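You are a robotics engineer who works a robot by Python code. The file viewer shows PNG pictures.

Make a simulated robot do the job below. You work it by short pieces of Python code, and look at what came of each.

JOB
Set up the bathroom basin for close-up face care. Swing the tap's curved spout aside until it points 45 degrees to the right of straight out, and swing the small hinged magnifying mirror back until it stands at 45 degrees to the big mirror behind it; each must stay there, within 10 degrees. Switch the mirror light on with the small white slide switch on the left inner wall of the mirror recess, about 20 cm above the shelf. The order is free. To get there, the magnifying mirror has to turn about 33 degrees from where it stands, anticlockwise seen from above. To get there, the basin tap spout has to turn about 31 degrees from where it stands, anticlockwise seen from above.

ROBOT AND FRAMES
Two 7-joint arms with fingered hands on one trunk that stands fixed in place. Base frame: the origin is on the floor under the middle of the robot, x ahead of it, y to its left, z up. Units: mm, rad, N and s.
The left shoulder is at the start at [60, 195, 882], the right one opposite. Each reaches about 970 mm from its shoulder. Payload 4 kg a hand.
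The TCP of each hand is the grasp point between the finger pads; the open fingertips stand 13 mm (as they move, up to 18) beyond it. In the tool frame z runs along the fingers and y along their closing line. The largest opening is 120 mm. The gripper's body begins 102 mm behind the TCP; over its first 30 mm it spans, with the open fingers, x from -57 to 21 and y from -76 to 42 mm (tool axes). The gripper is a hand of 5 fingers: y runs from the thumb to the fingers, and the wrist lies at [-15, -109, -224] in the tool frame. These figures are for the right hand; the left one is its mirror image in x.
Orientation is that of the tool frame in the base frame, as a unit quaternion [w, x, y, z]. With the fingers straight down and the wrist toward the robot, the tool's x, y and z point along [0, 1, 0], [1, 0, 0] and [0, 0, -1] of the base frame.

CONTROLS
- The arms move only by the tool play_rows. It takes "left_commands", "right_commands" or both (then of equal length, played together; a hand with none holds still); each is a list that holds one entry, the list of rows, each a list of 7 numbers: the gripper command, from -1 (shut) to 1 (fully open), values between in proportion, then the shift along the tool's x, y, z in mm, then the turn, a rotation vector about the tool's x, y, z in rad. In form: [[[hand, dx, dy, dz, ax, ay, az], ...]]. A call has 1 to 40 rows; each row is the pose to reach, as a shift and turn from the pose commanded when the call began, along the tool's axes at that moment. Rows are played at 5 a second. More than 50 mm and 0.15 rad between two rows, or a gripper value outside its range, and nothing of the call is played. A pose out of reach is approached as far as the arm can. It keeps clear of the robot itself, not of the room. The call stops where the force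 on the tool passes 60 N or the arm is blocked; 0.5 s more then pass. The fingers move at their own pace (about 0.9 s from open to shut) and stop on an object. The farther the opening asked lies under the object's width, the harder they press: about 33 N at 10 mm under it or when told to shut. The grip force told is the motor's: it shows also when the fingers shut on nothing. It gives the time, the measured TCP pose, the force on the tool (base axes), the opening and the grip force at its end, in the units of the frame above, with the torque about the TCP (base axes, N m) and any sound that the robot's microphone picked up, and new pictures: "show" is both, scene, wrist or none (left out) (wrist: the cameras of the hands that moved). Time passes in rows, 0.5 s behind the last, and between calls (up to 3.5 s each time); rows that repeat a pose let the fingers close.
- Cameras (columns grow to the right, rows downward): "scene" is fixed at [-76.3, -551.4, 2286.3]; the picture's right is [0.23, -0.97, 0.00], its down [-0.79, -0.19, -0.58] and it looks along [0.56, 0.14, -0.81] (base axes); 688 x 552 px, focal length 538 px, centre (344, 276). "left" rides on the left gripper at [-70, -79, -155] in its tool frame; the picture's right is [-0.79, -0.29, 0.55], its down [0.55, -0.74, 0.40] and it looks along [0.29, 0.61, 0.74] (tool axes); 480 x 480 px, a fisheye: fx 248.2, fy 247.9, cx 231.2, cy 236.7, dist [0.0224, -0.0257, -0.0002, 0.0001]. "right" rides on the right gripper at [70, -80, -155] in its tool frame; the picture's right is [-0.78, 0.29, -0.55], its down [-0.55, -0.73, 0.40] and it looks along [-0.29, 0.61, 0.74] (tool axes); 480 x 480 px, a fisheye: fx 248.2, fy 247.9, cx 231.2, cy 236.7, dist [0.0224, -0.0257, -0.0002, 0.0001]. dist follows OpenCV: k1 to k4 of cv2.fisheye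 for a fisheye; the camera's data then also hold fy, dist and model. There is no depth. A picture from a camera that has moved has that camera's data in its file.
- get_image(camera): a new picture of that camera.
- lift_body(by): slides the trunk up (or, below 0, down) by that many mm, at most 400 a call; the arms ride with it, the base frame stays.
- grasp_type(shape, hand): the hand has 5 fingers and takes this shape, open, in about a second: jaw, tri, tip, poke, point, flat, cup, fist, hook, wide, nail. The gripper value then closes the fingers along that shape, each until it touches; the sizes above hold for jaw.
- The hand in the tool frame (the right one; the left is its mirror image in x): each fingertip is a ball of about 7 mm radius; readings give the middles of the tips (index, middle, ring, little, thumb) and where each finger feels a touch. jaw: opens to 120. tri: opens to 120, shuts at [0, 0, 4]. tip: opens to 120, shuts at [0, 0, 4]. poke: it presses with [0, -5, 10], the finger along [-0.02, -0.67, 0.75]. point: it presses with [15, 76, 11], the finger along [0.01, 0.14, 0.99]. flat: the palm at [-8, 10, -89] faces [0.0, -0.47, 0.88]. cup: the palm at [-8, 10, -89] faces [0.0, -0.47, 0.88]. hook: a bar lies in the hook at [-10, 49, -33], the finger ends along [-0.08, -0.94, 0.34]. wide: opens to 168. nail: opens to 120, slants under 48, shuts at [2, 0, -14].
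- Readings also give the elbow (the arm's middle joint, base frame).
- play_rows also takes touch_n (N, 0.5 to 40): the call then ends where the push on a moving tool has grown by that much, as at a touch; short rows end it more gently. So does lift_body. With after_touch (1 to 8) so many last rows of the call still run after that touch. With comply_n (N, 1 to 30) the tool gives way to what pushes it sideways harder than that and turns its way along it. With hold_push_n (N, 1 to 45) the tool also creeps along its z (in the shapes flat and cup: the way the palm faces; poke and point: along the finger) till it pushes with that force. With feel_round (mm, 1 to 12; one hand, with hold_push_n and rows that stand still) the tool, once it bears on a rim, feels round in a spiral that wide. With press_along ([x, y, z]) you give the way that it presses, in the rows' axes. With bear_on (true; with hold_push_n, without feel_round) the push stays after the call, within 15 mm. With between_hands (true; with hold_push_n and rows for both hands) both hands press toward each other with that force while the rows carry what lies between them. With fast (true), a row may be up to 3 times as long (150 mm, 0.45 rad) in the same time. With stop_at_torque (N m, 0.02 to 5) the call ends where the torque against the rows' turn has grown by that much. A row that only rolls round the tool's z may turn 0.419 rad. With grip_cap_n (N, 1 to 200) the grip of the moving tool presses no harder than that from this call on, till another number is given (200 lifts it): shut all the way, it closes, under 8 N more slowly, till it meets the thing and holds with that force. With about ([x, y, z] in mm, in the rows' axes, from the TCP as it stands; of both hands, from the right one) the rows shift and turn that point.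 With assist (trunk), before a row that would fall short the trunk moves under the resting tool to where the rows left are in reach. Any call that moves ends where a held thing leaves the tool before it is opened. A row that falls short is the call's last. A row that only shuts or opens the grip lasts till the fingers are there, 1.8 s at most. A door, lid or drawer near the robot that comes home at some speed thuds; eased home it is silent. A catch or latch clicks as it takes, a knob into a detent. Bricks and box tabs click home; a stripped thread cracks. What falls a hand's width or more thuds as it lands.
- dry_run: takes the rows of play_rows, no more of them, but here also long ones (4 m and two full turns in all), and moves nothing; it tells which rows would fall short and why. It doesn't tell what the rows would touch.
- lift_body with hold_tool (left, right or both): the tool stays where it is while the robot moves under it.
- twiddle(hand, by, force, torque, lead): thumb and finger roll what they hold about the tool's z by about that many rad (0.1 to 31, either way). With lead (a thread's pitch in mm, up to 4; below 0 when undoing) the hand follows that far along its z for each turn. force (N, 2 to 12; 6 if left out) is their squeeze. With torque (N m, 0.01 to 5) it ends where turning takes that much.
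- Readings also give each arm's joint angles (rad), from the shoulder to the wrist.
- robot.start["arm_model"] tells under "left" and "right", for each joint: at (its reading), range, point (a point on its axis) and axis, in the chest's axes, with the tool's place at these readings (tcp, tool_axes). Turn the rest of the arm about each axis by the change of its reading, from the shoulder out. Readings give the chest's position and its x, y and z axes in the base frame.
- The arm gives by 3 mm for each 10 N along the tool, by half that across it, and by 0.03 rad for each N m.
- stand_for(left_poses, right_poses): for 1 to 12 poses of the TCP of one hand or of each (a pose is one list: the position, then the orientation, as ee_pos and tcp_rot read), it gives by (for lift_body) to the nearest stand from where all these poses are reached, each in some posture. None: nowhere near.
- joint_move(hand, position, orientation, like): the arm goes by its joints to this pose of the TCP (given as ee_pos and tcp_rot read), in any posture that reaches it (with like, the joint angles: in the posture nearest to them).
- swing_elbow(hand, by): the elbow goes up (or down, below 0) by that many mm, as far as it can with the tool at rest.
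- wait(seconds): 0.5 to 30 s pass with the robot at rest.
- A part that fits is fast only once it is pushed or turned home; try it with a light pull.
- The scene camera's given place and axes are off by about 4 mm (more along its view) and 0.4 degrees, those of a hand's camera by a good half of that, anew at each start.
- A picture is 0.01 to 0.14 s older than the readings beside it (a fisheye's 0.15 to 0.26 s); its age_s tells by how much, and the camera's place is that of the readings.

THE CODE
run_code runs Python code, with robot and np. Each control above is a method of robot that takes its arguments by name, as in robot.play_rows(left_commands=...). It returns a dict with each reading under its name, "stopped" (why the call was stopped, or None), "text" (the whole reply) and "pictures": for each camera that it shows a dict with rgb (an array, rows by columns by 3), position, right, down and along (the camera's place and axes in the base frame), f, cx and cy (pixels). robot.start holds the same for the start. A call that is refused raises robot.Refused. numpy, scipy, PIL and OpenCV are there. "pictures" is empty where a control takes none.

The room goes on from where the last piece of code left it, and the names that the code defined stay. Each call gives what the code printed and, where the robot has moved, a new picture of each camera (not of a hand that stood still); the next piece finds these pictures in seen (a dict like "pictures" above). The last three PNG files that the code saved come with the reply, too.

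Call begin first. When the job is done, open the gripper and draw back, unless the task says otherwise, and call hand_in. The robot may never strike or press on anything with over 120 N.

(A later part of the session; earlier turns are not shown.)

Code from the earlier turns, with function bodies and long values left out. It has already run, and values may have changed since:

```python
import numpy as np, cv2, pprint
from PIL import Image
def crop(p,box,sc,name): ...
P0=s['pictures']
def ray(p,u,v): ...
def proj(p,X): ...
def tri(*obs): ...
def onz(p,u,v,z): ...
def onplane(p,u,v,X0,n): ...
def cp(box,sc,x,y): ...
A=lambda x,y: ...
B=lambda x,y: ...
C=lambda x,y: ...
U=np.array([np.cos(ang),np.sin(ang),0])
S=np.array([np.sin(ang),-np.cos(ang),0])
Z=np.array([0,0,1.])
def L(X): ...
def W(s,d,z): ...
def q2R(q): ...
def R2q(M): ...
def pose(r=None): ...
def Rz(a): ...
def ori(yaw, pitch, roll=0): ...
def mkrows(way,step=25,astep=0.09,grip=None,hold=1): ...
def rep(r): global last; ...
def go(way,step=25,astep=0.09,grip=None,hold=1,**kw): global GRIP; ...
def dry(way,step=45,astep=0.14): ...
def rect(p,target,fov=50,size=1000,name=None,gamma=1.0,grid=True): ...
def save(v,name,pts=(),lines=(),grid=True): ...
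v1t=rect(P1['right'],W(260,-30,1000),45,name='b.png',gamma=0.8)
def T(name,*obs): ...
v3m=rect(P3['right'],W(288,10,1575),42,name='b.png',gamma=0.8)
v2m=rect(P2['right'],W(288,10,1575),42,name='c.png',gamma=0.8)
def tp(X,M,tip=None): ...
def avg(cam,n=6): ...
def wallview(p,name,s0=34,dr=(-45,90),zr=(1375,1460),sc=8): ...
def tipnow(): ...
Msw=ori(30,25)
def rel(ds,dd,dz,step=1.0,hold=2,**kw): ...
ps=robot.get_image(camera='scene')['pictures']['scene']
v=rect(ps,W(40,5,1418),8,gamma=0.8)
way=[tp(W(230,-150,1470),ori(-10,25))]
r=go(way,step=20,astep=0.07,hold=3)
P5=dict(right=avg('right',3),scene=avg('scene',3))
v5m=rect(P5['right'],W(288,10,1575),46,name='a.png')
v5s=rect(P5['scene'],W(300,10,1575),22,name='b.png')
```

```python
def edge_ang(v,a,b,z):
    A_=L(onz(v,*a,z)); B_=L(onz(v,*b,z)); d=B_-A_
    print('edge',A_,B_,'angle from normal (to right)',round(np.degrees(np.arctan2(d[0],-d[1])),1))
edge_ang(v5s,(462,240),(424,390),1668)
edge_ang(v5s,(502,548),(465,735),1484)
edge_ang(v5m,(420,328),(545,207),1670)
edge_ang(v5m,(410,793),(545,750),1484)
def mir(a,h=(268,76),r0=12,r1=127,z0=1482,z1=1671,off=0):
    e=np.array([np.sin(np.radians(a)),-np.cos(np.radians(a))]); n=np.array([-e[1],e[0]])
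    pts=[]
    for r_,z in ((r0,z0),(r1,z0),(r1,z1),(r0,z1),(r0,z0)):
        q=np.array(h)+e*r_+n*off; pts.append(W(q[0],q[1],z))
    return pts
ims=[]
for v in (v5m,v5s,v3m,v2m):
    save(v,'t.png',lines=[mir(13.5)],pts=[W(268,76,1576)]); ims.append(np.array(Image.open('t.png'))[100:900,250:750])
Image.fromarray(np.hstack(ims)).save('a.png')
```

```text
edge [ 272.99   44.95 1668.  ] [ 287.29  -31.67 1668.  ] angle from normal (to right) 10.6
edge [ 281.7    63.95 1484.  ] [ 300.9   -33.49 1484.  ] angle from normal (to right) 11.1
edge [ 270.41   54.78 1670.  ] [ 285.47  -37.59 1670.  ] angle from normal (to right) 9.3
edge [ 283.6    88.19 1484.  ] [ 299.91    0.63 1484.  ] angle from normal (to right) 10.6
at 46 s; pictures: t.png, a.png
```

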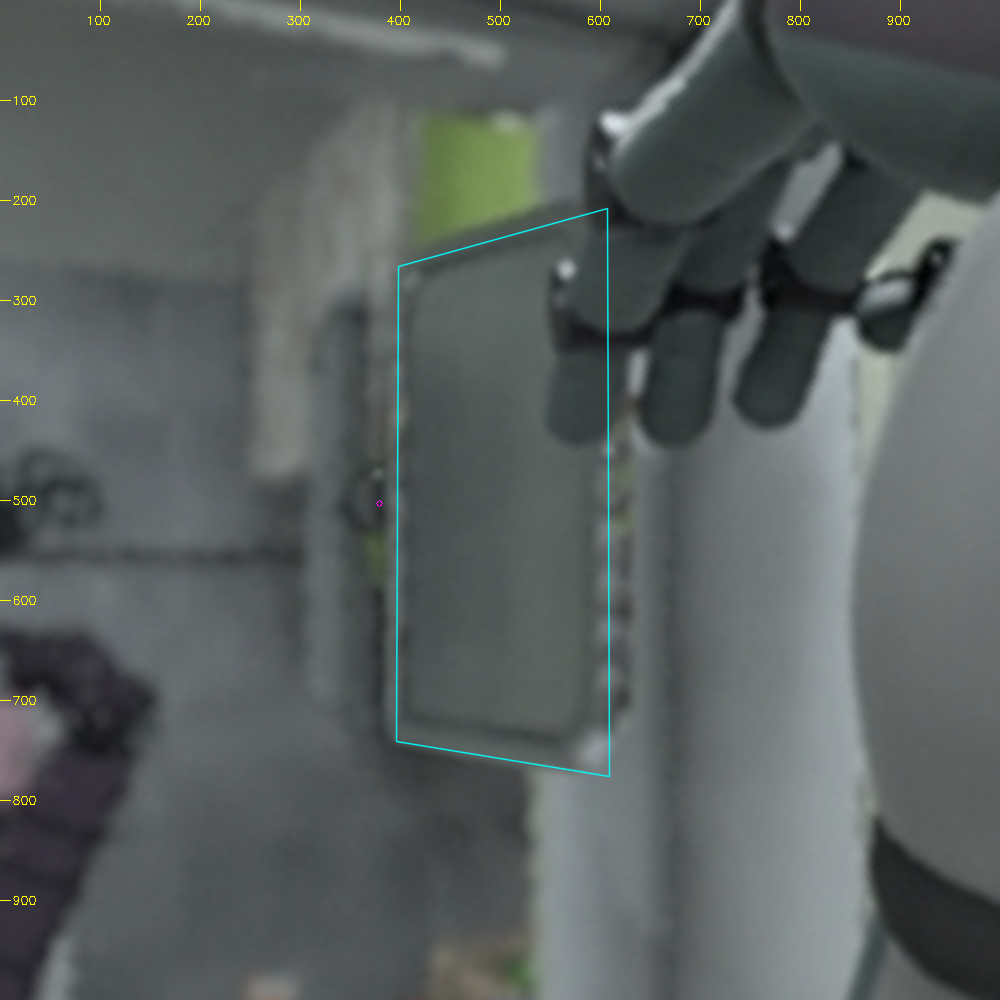

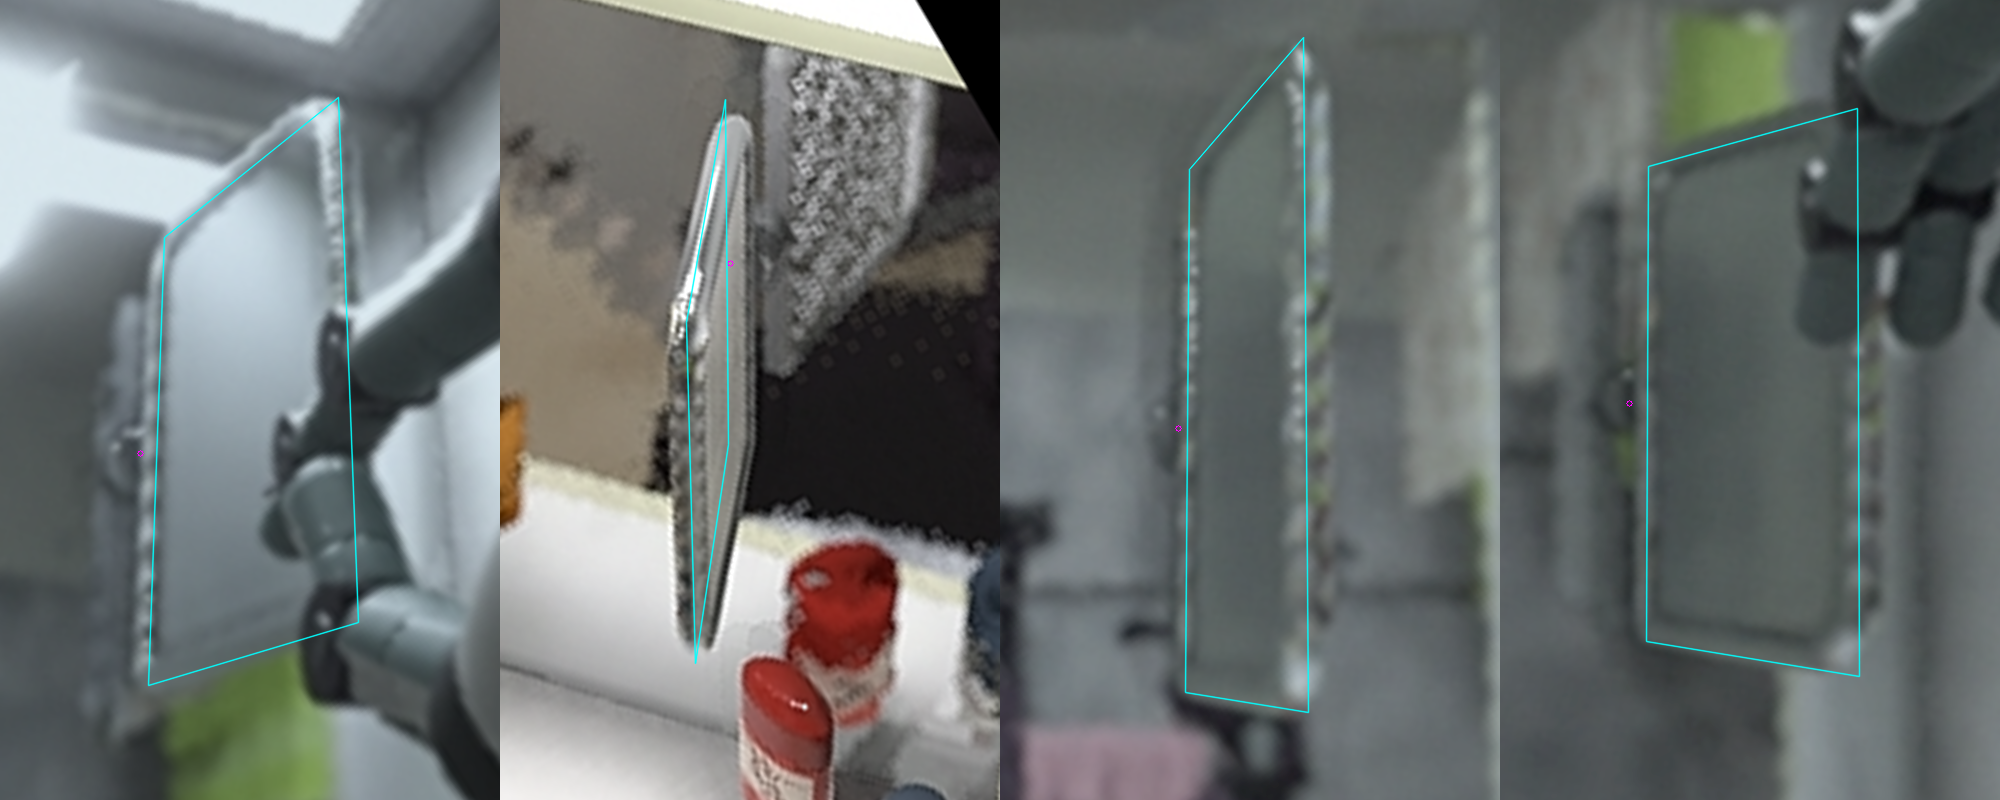

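```python
H=np.array([272,76.])
def mtip(a,r_=110,off=-12,z=1520):
    e=np.array([np.sin(np.radians(a)),-np.cos(np.radians(a))]); n=np.array([-e[1],e[0]])
    q=H+e*r_+n*off; return W(q[0],q[1],z)
Mm=ori(-22,18)
way=[tp(W(245,-110,1520),Mm),tp(mtip(2),Mm)]
dry(way+[tp(mtip(a),Mm) for a in (15,30,45)])
r=go(way,step=10,astep=0.05,hold=3,touch_n=4); tipnow()
ps=robot.get_image(camera='scene')['pictures']['scene']
v=rect(ps,W(300,10,1575),22,name='b.png')
```

```text
every row is in reach
right fingertips at the last pose, as now bent (base frame): [[480.0, -843.0, 1520.0], [420.0, -765.0, 1460.0], [404.0, -764.0, 1461.0], [390.0, -765.0, 1463.0], [468.0, -803.0, 1503.0]]
stopped None t 53.0 | tcp [ 493.1 -750.8 1449.5] loc [ 265.81  -64.2  1449.5 ] F [-1.5, -0.3, -0.2] M [0.01, 0.0, 0.0] w 114.1 0.0
   elbow loc [ 397.8  -571.44 1282.  ] wrist loc [ 188.58 -299.07 1415.5 ] q [-1.292, -0.654, -1.269, 1.576, -2.85, 1.042, 1.588]
   > right joints allow a turn about the tool's z of: [1.571, -2.269]
   tip loc [ 262.92  -33.68 1520.14] F loc [ 0.23 -0.01  0.17]
at 53 s; pictures: scene, right, b.png
```

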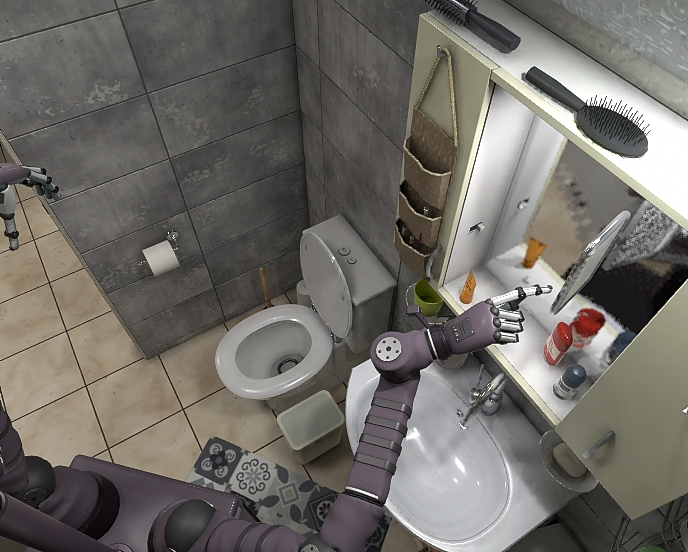

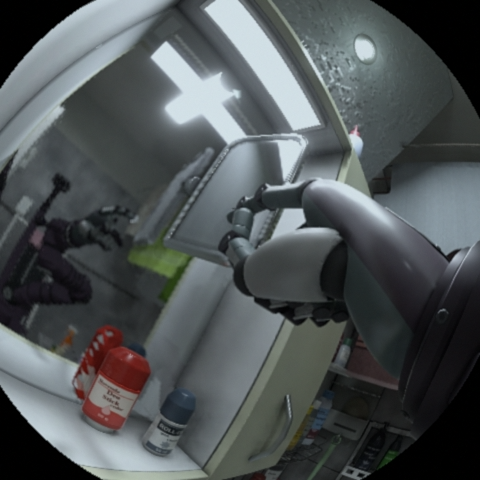

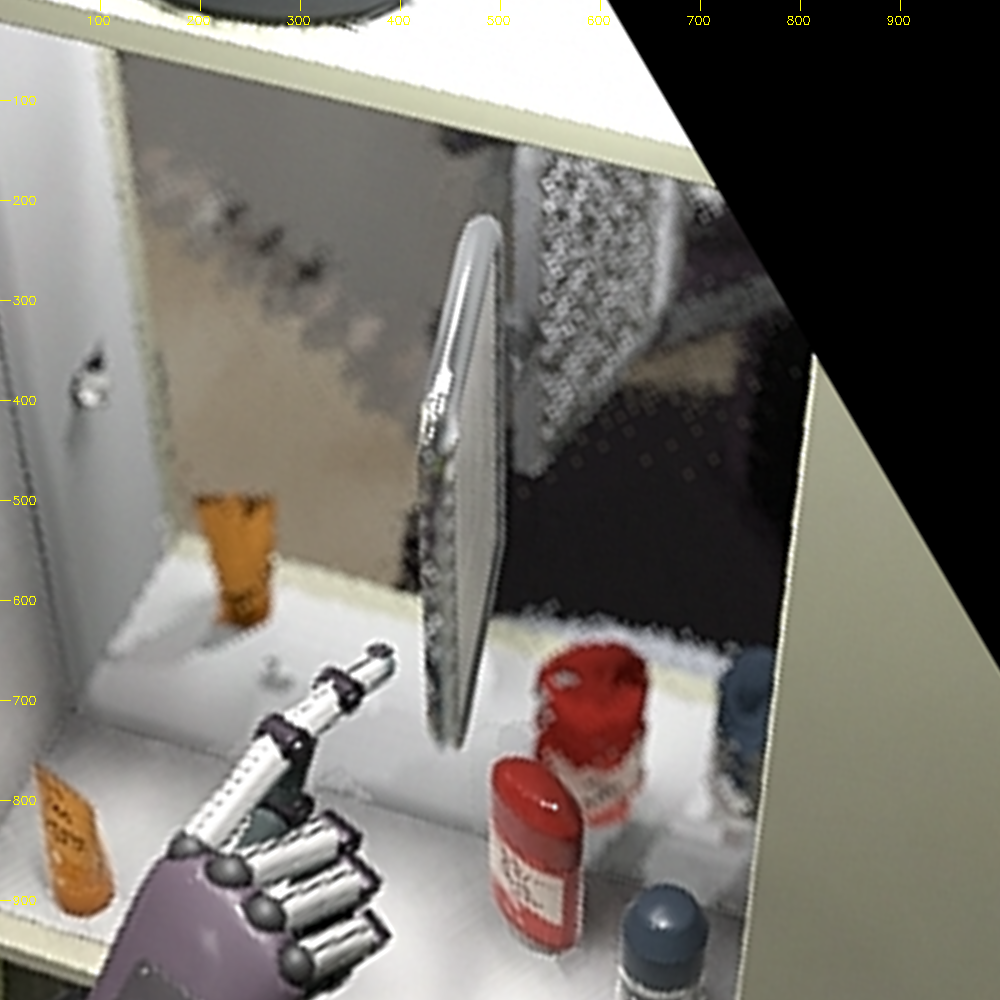

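```python
r=go([tp(mtip(a),Mm) for a in np.arange(4,30.1,1)],step=10,astep=0.05,hold=3,touch_n=10); t=tipnow()
print([l for l in r['text'].split('\n') if 'touch' in l])
ps=robot.get_image(camera='scene')['pictures']['scene']
v=rect(ps,W(300,10,1575),22); save(v,'b.png',lines=[mir(30,h=H)],pts=[t])
```

```text
stopped None t 59.2 | tcp [ 461.4 -794.5 1452. ] loc [ 319.23  -56.37 1452.  ] F [0.0, 0.0, -0.4] M [-0.01, 0.01, 0.03] w 114.1 0.0
   elbow loc [ 406.55 -590.14 1283.  ] wrist loc [ 239.26 -290.08 1416.4 ] q [-1.194, -0.651, -1.274, 1.515, -2.869, 0.913, 1.646]
   > right joints allow a turn about the tool's z of: [1.745, -1.745]
   tip loc [ 315.46  -25.62 1521.96] F loc [-0.21 -0.63 -0.06]
['right_touch: [[11.3, 82.3, 8.2], -, -, -, -]']
at 59 s; pictures: scene, right, b.png
```

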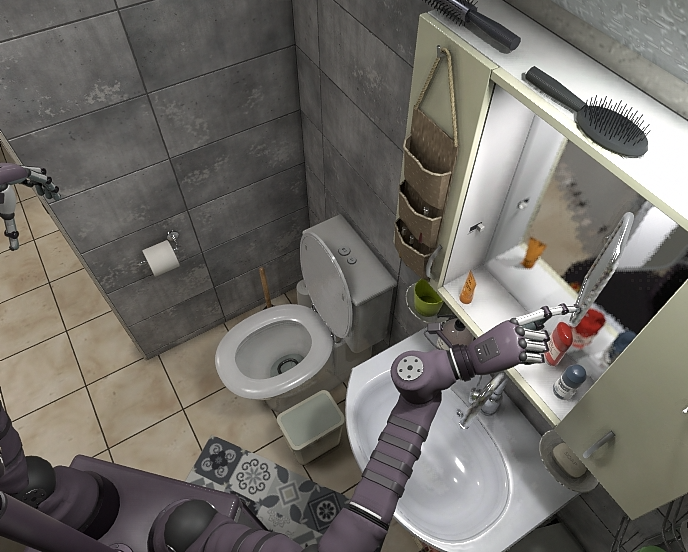

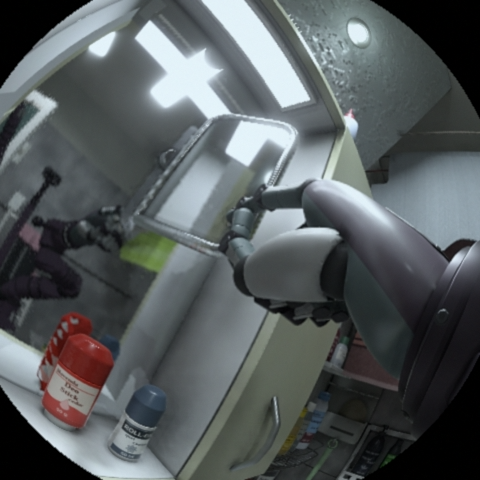

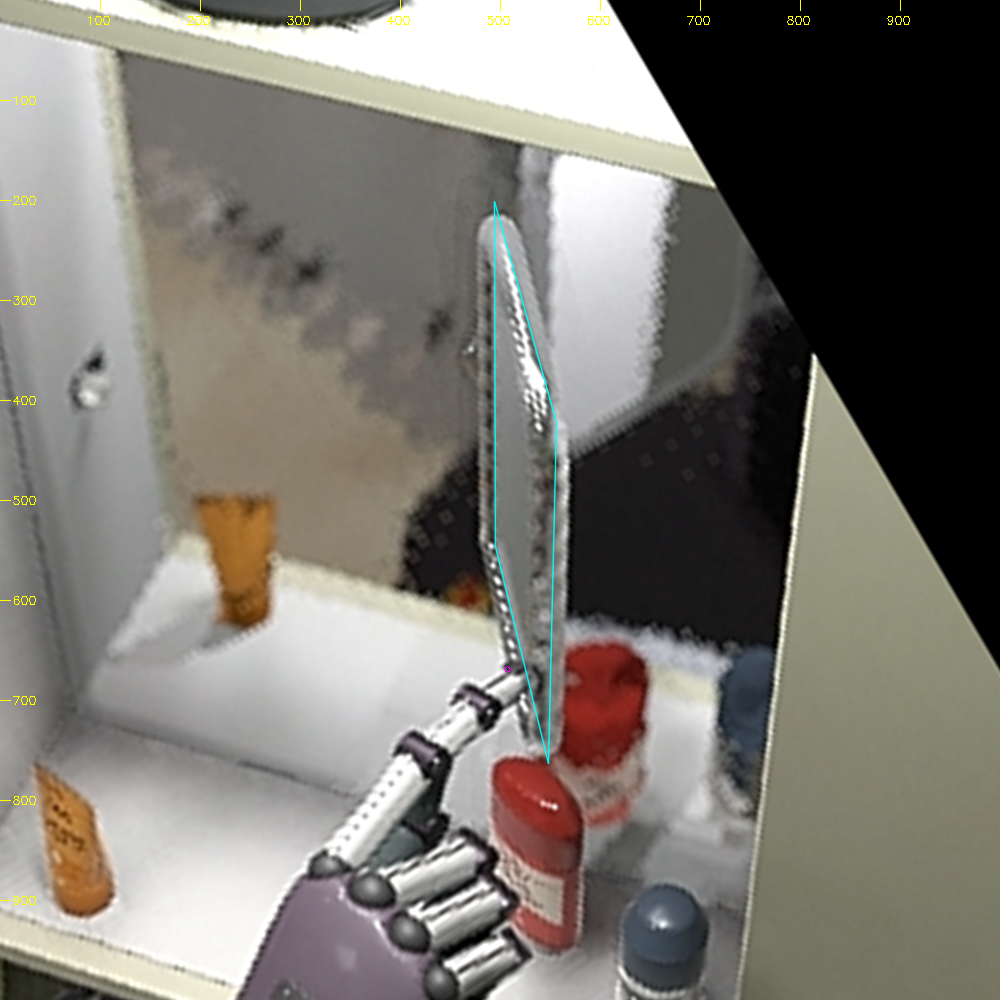

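```python
r=go([tp(mtip(a),Mm) for a in np.arange(30.5,45.6,0.75)],step=10,astep=0.05,hold=3,touch_n=10); t=tipnow()
print([l for l in r['text'].split('\n') if 'touch' in l])
P6=dict(right=avg('right',3),scene=avg('scene',3))
v6s=rect(P6['scene'],W(300,10,1575),22); save(v6s,'b.png',lines=[mir(45,h=H)],pts=[t])
v6m=rect(P6['right'],W(318,30,1575),55); save(v6m,'a.png',lines=[mir(45,h=H)],pts=[t])
```

```text
stopped None t 64.2 | tcp [ 455.9 -825.8 1450. ] loc [ 345.47  -38.45 1450.  ] F [0.5, 0.7, -1.0] M [-0.01, 0.01, 0.02] w 0.2 0.1
   elbow loc [ 400.12 -595.15 1292.4 ] wrist loc [ 268.45 -273.46 1416.57] q [-1.176, -0.607, -1.358, 1.429, -2.862, 0.798, 1.73]
   > right joints allow a turn about the tool's z of: [1.571, 0.0]
   tip loc [ 342.9    -8.23 1520.54] F loc [-0.29 -0.45 -0.22]
[]
at 64 s; pictures: scene, right, b.png, a.png
```

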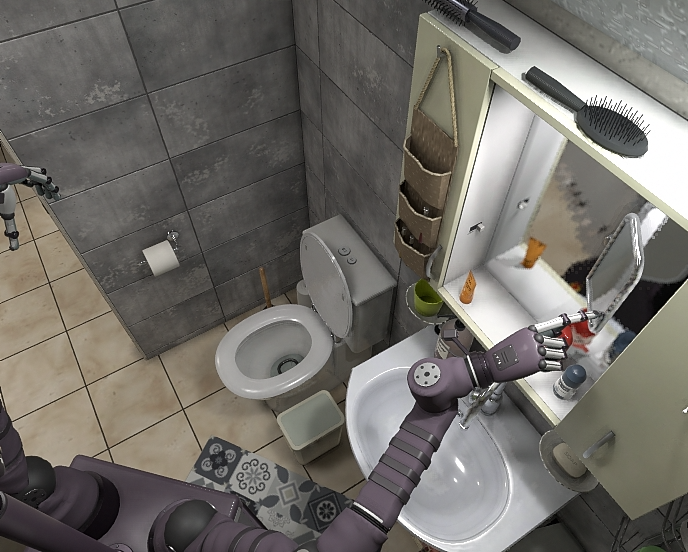

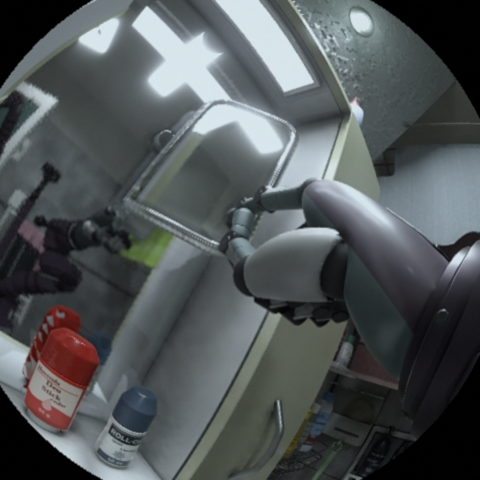

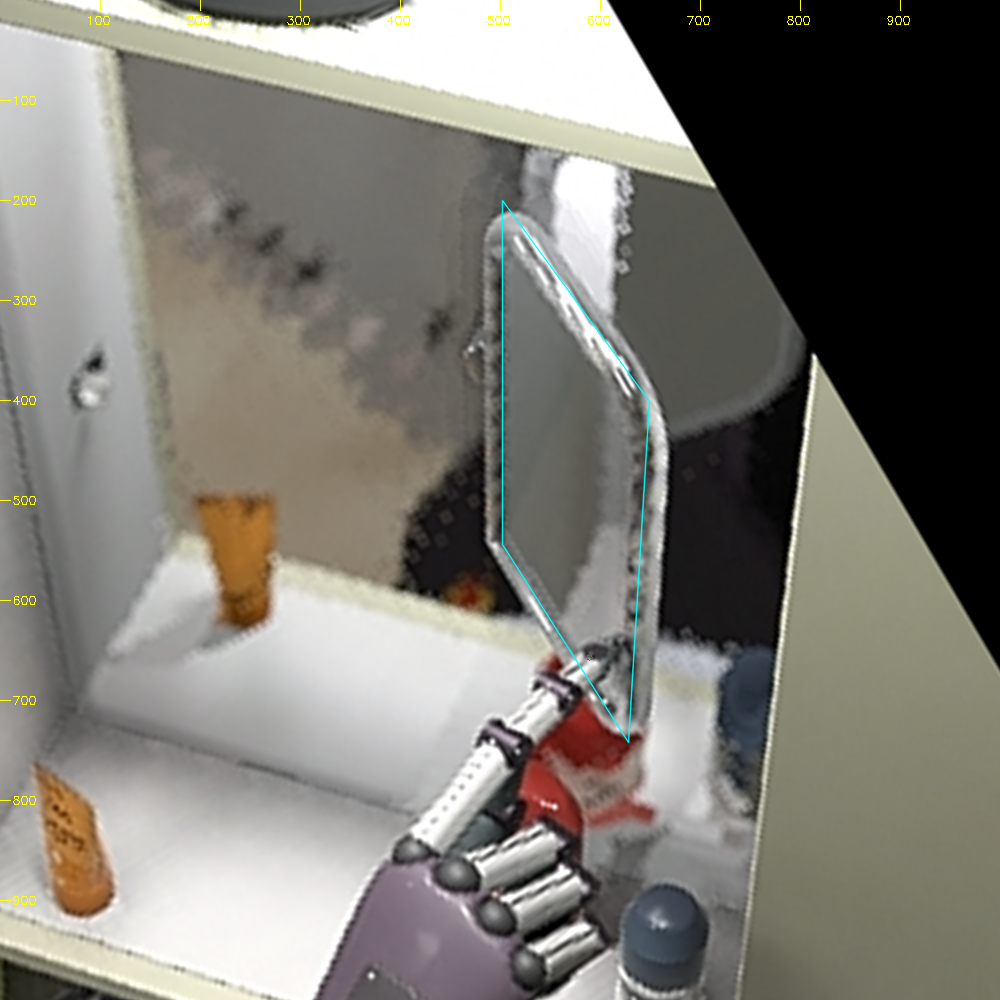

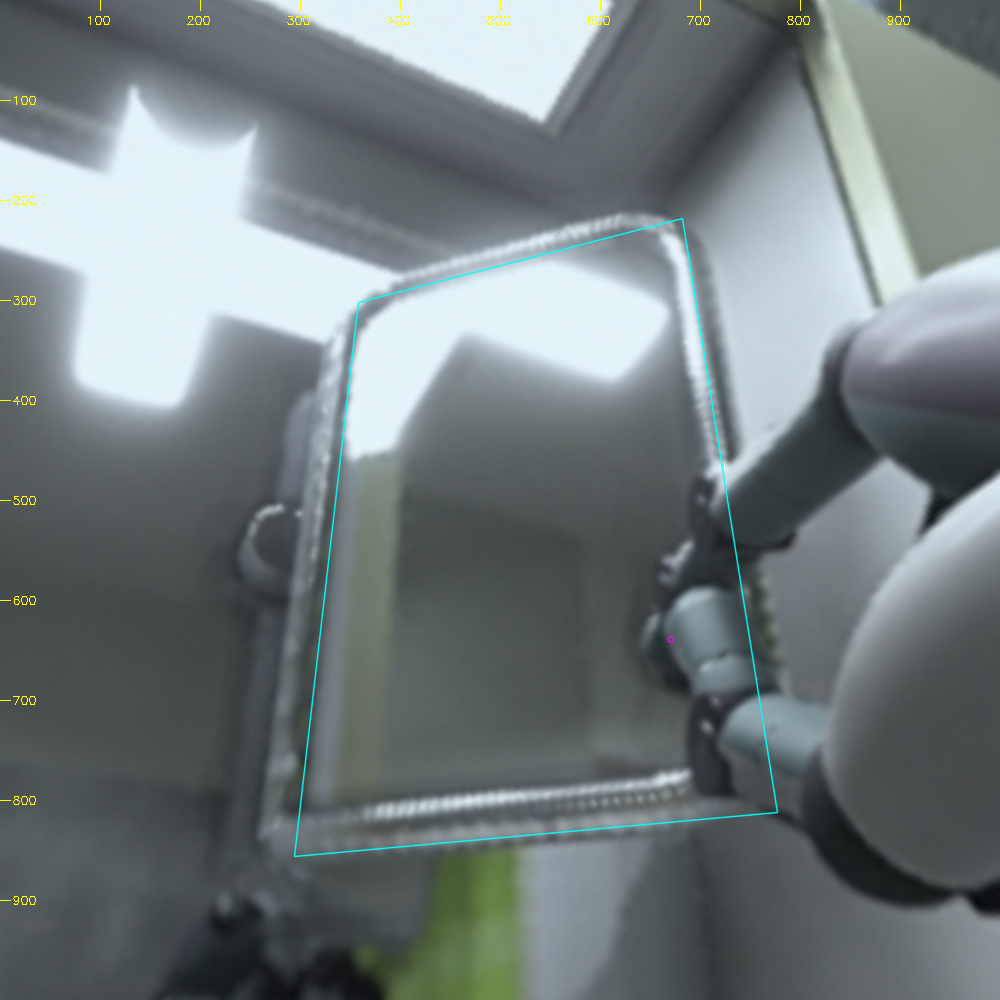

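```python
edge_ang(v6s,(518,240),(630,395),1668)
edge_ang(v6m,(400,274),(615,214),1672)
edge_ang(v6m,(380,811),(680,778),1492)
print('basin rim',[L(onz(P0['scene'],u,v,860)) for u,v in ((352,368),(345,405),(358,460),(390,510),(440,548),(505,550),(578,495))])
r=go([tp(mtip(45,off=-30),Mm),tp(W(290,-90,1515),Mm),tp(W(250,-200,1480),ori(-5,25))],step=12,astep=0.06,hold=0); tipnow()
Mt=ori(10,42)
way=[tp(W(240,-230,1230),Mt)]
dry(way)
r=go(way,step=20,astep=0.06,hold=3); tipnow()
```

```text
edge [ 292.07   51.74 1668.  ] [ 354.25  -10.43 1668.  ] angle from normal (to right) 45.0
edge [ 289.4    49.71 1672.  ] [ 342.02   -4.88 1672.  ] angle from normal (to right) 43.9
edge [ 297.78   56.03 1492.  ] [ 349.32    1.95 1492.  ] angle from normal (to right) 43.6
basin rim [array([ -50.3 , -224.77,  860.  ]), array([  34.18, -301.98,  860.  ]), array([ 180.03, -353.62,  860.  ]), array([ 325.23, -353.12,  860.  ]), array([ 458.81, -300.74,  860.  ]), array([ 544.8 , -171.95,  860.  ]), array([548.47,  68.93, 860.  ])]
stopped None t 69.4 | tcp [ 375.2 -628.  1415.4] loc [ 260.27 -234.35 1415.4 ] F [-0.3, -0.6, 1.1] M [-0.03, -0.02, -0.01] w 0.2 0.0
   elbow loc [ 482.93 -722.54 1248.  ] wrist loc [ 252.78 -483.74 1409.79] q [-0.667, -0.913, -0.646, 2.157, -2.534, 0.897, 1.463]
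   > right joints allow a turn about the tool's z of: [1.92, -5.76]
   tip loc [ 249.37 -197.92 1481.53] F loc [0.64 0.2  1.1 ]
every row is in reach
right fingertips at the last pose, as now bent (base frame): [[392.0, -614.0, 1230.0], [287.0, -570.0, 1215.0], [274.0, -579.0, 1218.0], [264.0, -588.0, 1222.0], [358.0, -585.0, 1231.0]]
stopped None t 72.7 | tcp [ 341.2 -594.4 1177.5] loc [ 259.97 -282.15 1177.5 ] F [-0.3, 0.5, -0.8] M [0.0, -0.01, 0.01] w 0.2 0.0
   elbow loc [ 516.33 -808.02 1140.7 ] wrist loc [ 316.04 -515.15 1247.13] q [-0.504, -1.267, -0.922, 2.517, -2.496, 0.611, 1.276]
   > right joints allow a turn about the tool's z of: [0.349, -2.443]
   tip loc [ 236.8  -231.82 1229.94] F loc [-0.16 -0.13  0.01]
at 73 s; pictures: scene, right
```

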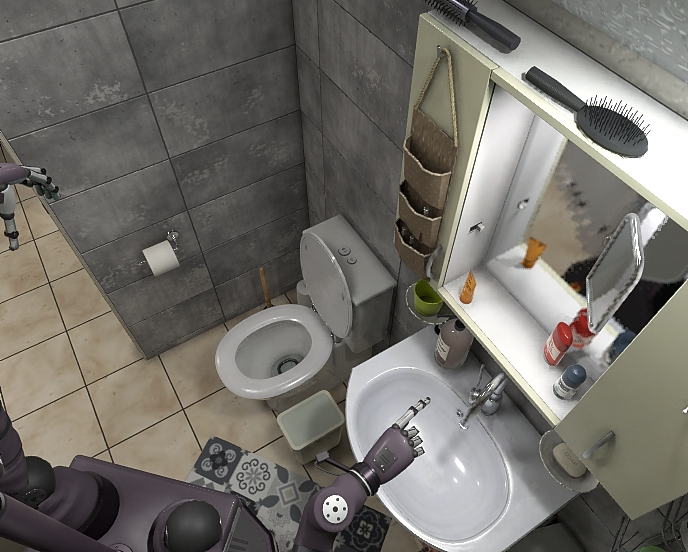

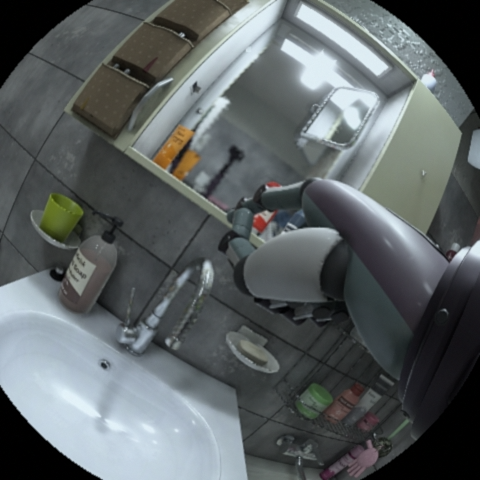

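```python
P7=dict(right=avg('right',3),scene=avg('scene',3))
v7t=rect(P7['right'],W(270,-50,1020),42,gamma=0.85); 
v7s=rect(P7['scene'],W(290,-50,1020),14,gamma=0.85)
HT=np.array([251.7,30.])
def spout(a,rad=157,zt=1024,zc=1062):
    e=np.array([np.sin(np.radians(a)),-np.cos(np.radians(a))])
    pr=[(0,970)]+[(rad/2-rad/2*np.cos(t),zc+rad/2*np.sin(t)) for t in np.linspace(0,np.pi,20)]+[(rad,zt)]
    return [W(*(HT+e*r_),z) for r_,z in pr]
save(v7t,'a.png',lines=[spout(12.6)]); save(v7s,'b.png',lines=[spout(12.6)])
v=rect(P0['right'],W(520,-700,800),70,gamma=0.8); save(v,'c.png',pts=[W(520,-750,1000),W(600,-750,1000),W(520,-650,900)])
```

```text
at 73 s; pictures: a.png, b.png, c.png
```

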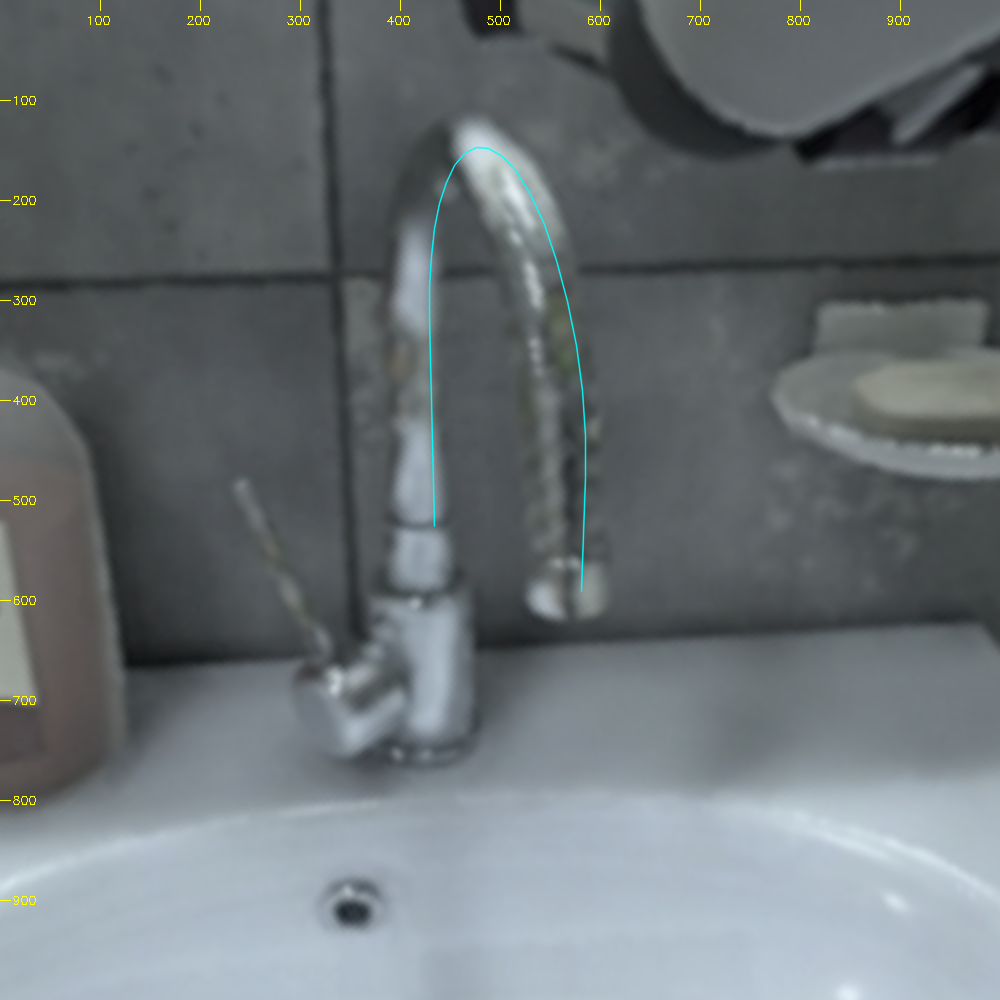

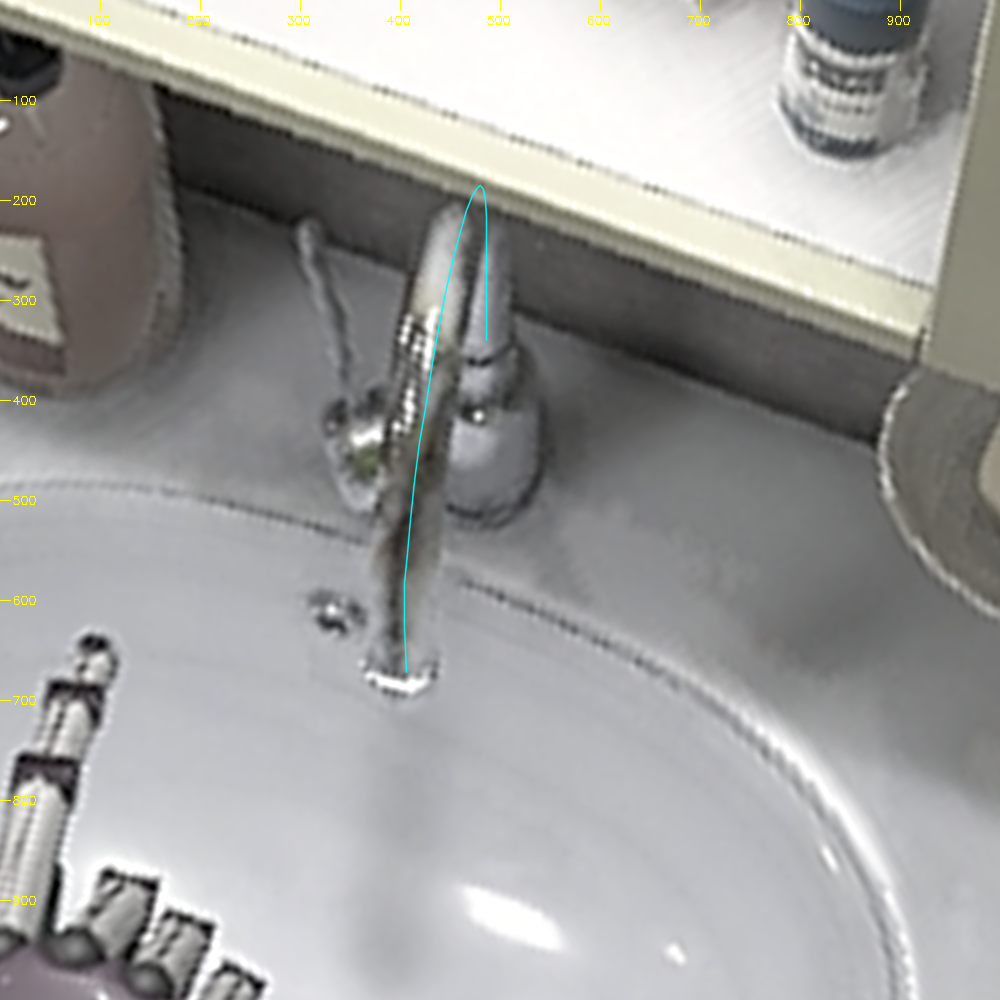

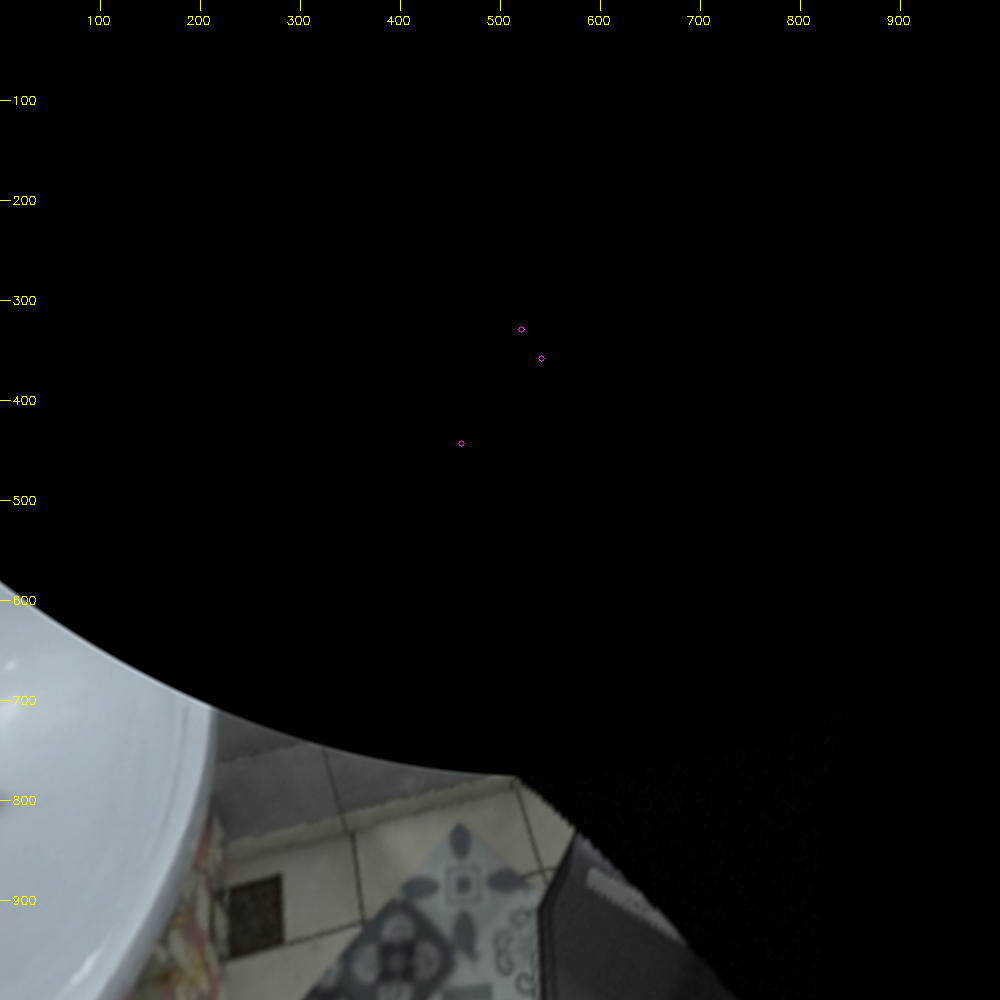

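```python
print('tub foot',L(onz(v,225,850,0)),L(onz(v,515,778,0)))
T('tip',(v7t,568,590),(v1t,672,570),C(478,752))
T('tip',(v7t,568,590),(v7s,400,675))
T('tip all',(v7t,568,590),(v7s,400,675),(v1t,672,570),C(478,752))
T('collar',(v7t,420,522),(v1t,428,482),C(528,530))
T('collar',(v7t,420,522),(v7s,487,345))
T('collar all',(v7t,420,522),(v7s,487,345),(v1t,428,482),C(528,530))
HT=np.array([248,27.])
def ttip(a,r_=151,off=-16,z=1052):
    e=np.array([np.sin(np.radians(a)),-np.cos(np.radians(a))]); n=np.array([-e[1],e[0]])
    q=HT+e*r_+n*off; return W(q[0],q[1],z)
Mt=ori(8,42)
way=[tp(W(240,-200,1100),Mt),tp(W(240,-170,1060),Mt)]
dry(way+[tp(ttip(a),Mt) for a in (5,15,30,46)])
```

```text
tub foot [ 585.09 -166.09    0.  ] [ 573.78 -748.1    -0.  ]
tip [ 282.34 -127.16 1027.5 ] [1.3, 3.8, 3.2]
tip [ 283.08 -124.58 1024.72] [1.6, 1.6]
tip all [ 283.75 -125.61 1026.04] [2.3, 1.1, 3.7, 2.9]
collar [246.64  25.43 976.2 ] [2.0, 1.4, 1.7]
collar [249.18  29.03 971.19] [3.7, 3.7]
collar all [249.41  28.79 973.06] [3.8, 4.0, 0.2, 2.1]
right hand would fall short: row 3, 4, 5, 6, 7, 8, 9, 10 (row 3: joint 2, 5 at its end (1 is at the shoulder); short by 32.0 mm and 0.017 rad; another posture of the arm reaches the last pose; with assist the robot looks for a place from which the rows are in reach)
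right fingertips at the last pose, as now bent (base frame): [[419.0, -791.0, 1052.0], [316.0, -744.0, 1037.0], [302.0, -753.0, 1040.0], [291.0, -761.0, 1044.0], [386.0, -761.0, 1054.0]]
at 73 s; pictures: scene
```

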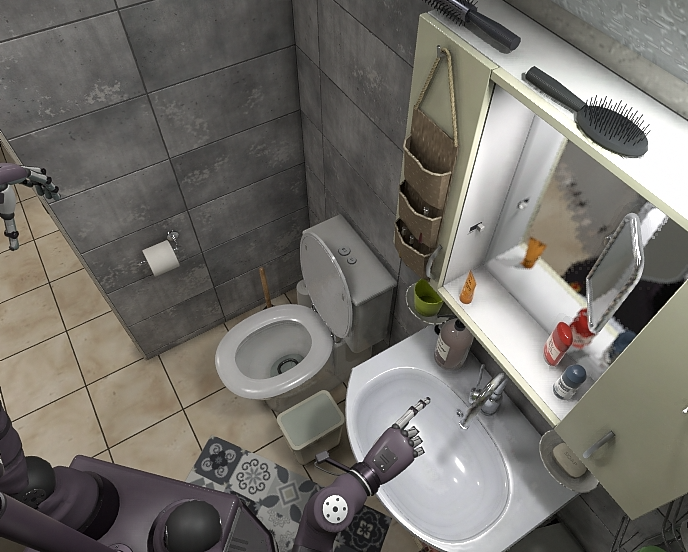

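```python
r=robot.lift_body(by=-170,touch_n=8); rep(r); tipnow()
way=[tp(W(238,-170,1055),Mt)]
dry(way+[tp(ttip(a),Mt) for a in (4,15,30,46)])
```

```text
stopped None t 84.2 | tcp [ 339.7 -595.5 1007.6] loc [ 261.8  -282.46 1007.6 ] F [0.1, 0.3, 0.7] M [-0.01, 0.01, 0.0] w 0.2 0.1
   elbow loc [ 517.5  -804.07  971.8 ] wrist loc [ 318.32 -515.21 1077.7 ] q [-0.499, -1.26, -0.925, 2.515, -2.505, 0.604, 1.288]
   tip loc [ 238.52 -232.07 1059.93] F loc [-0.28 -0.14  0.7 ]
every row is in reach
right fingertips at the last pose, as now bent (base frame): [[422.0, -789.0, 1053.0], [318.0, -742.0, 1037.0], [304.0, -750.0, 1041.0], [294.0, -759.0, 1045.0], [388.0, -759.0, 1054.0]]
at 84 s; pictures: scene, right, left
```

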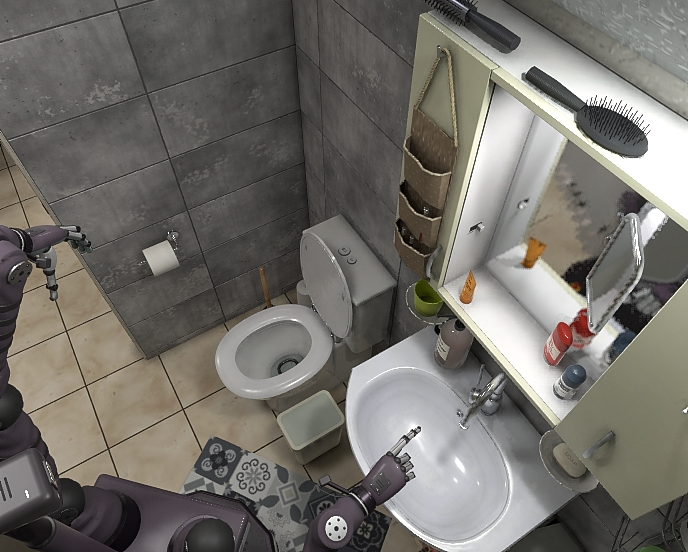

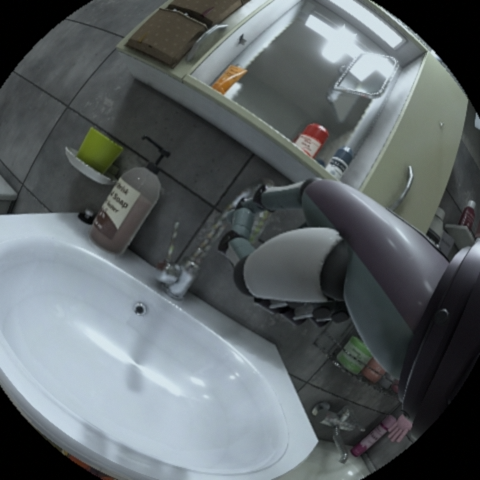

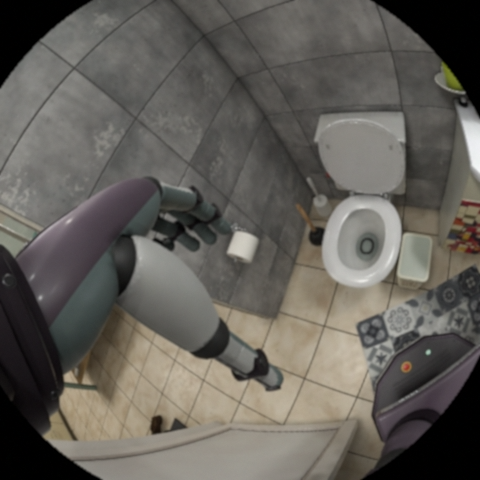

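```python
r=go([tp(W(238,-170,1055),Mt),tp(ttip(5),Mt)],step=8,hold=3,touch_n=4); t=tipnow()
p=robot.get_image(camera='right')['pictures']['right']; ps=robot.get_image(camera='scene')['pictures']['scene']
v=rect(p,W(270,-100,1050),45,gamma=0.85); save(v,'a.png',lines=[spout(13.2)],pts=[t])
v=rect(ps,W(290,-80,1020),14,gamma=0.85); save(v,'b.png',lines=[spout(13.2)],pts=[t])
```

```text
stopped None t 89.7 | tcp [ 414.6 -673.  1000.3] loc [ 264.96 -174.72 1000.3 ] F [0.3, 0.0, -0.6] M [0.01, 0.01, -0.03] w 0.2 0.1
   elbow loc [ 516.46 -698.62  965.3 ] wrist loc [ 312.   -409.65 1070.16] q [-0.817, -1.187, -1.11, 2.232, -2.632, 0.654, 1.286]
   > right joints allow a turn about the tool's z of: [2.094, -2.269]
   tip loc [ 243.17 -123.63 1052.59] F loc [0.08 0.39 0.31]
at 90 s; pictures: scene, right, a.png, b.png
```

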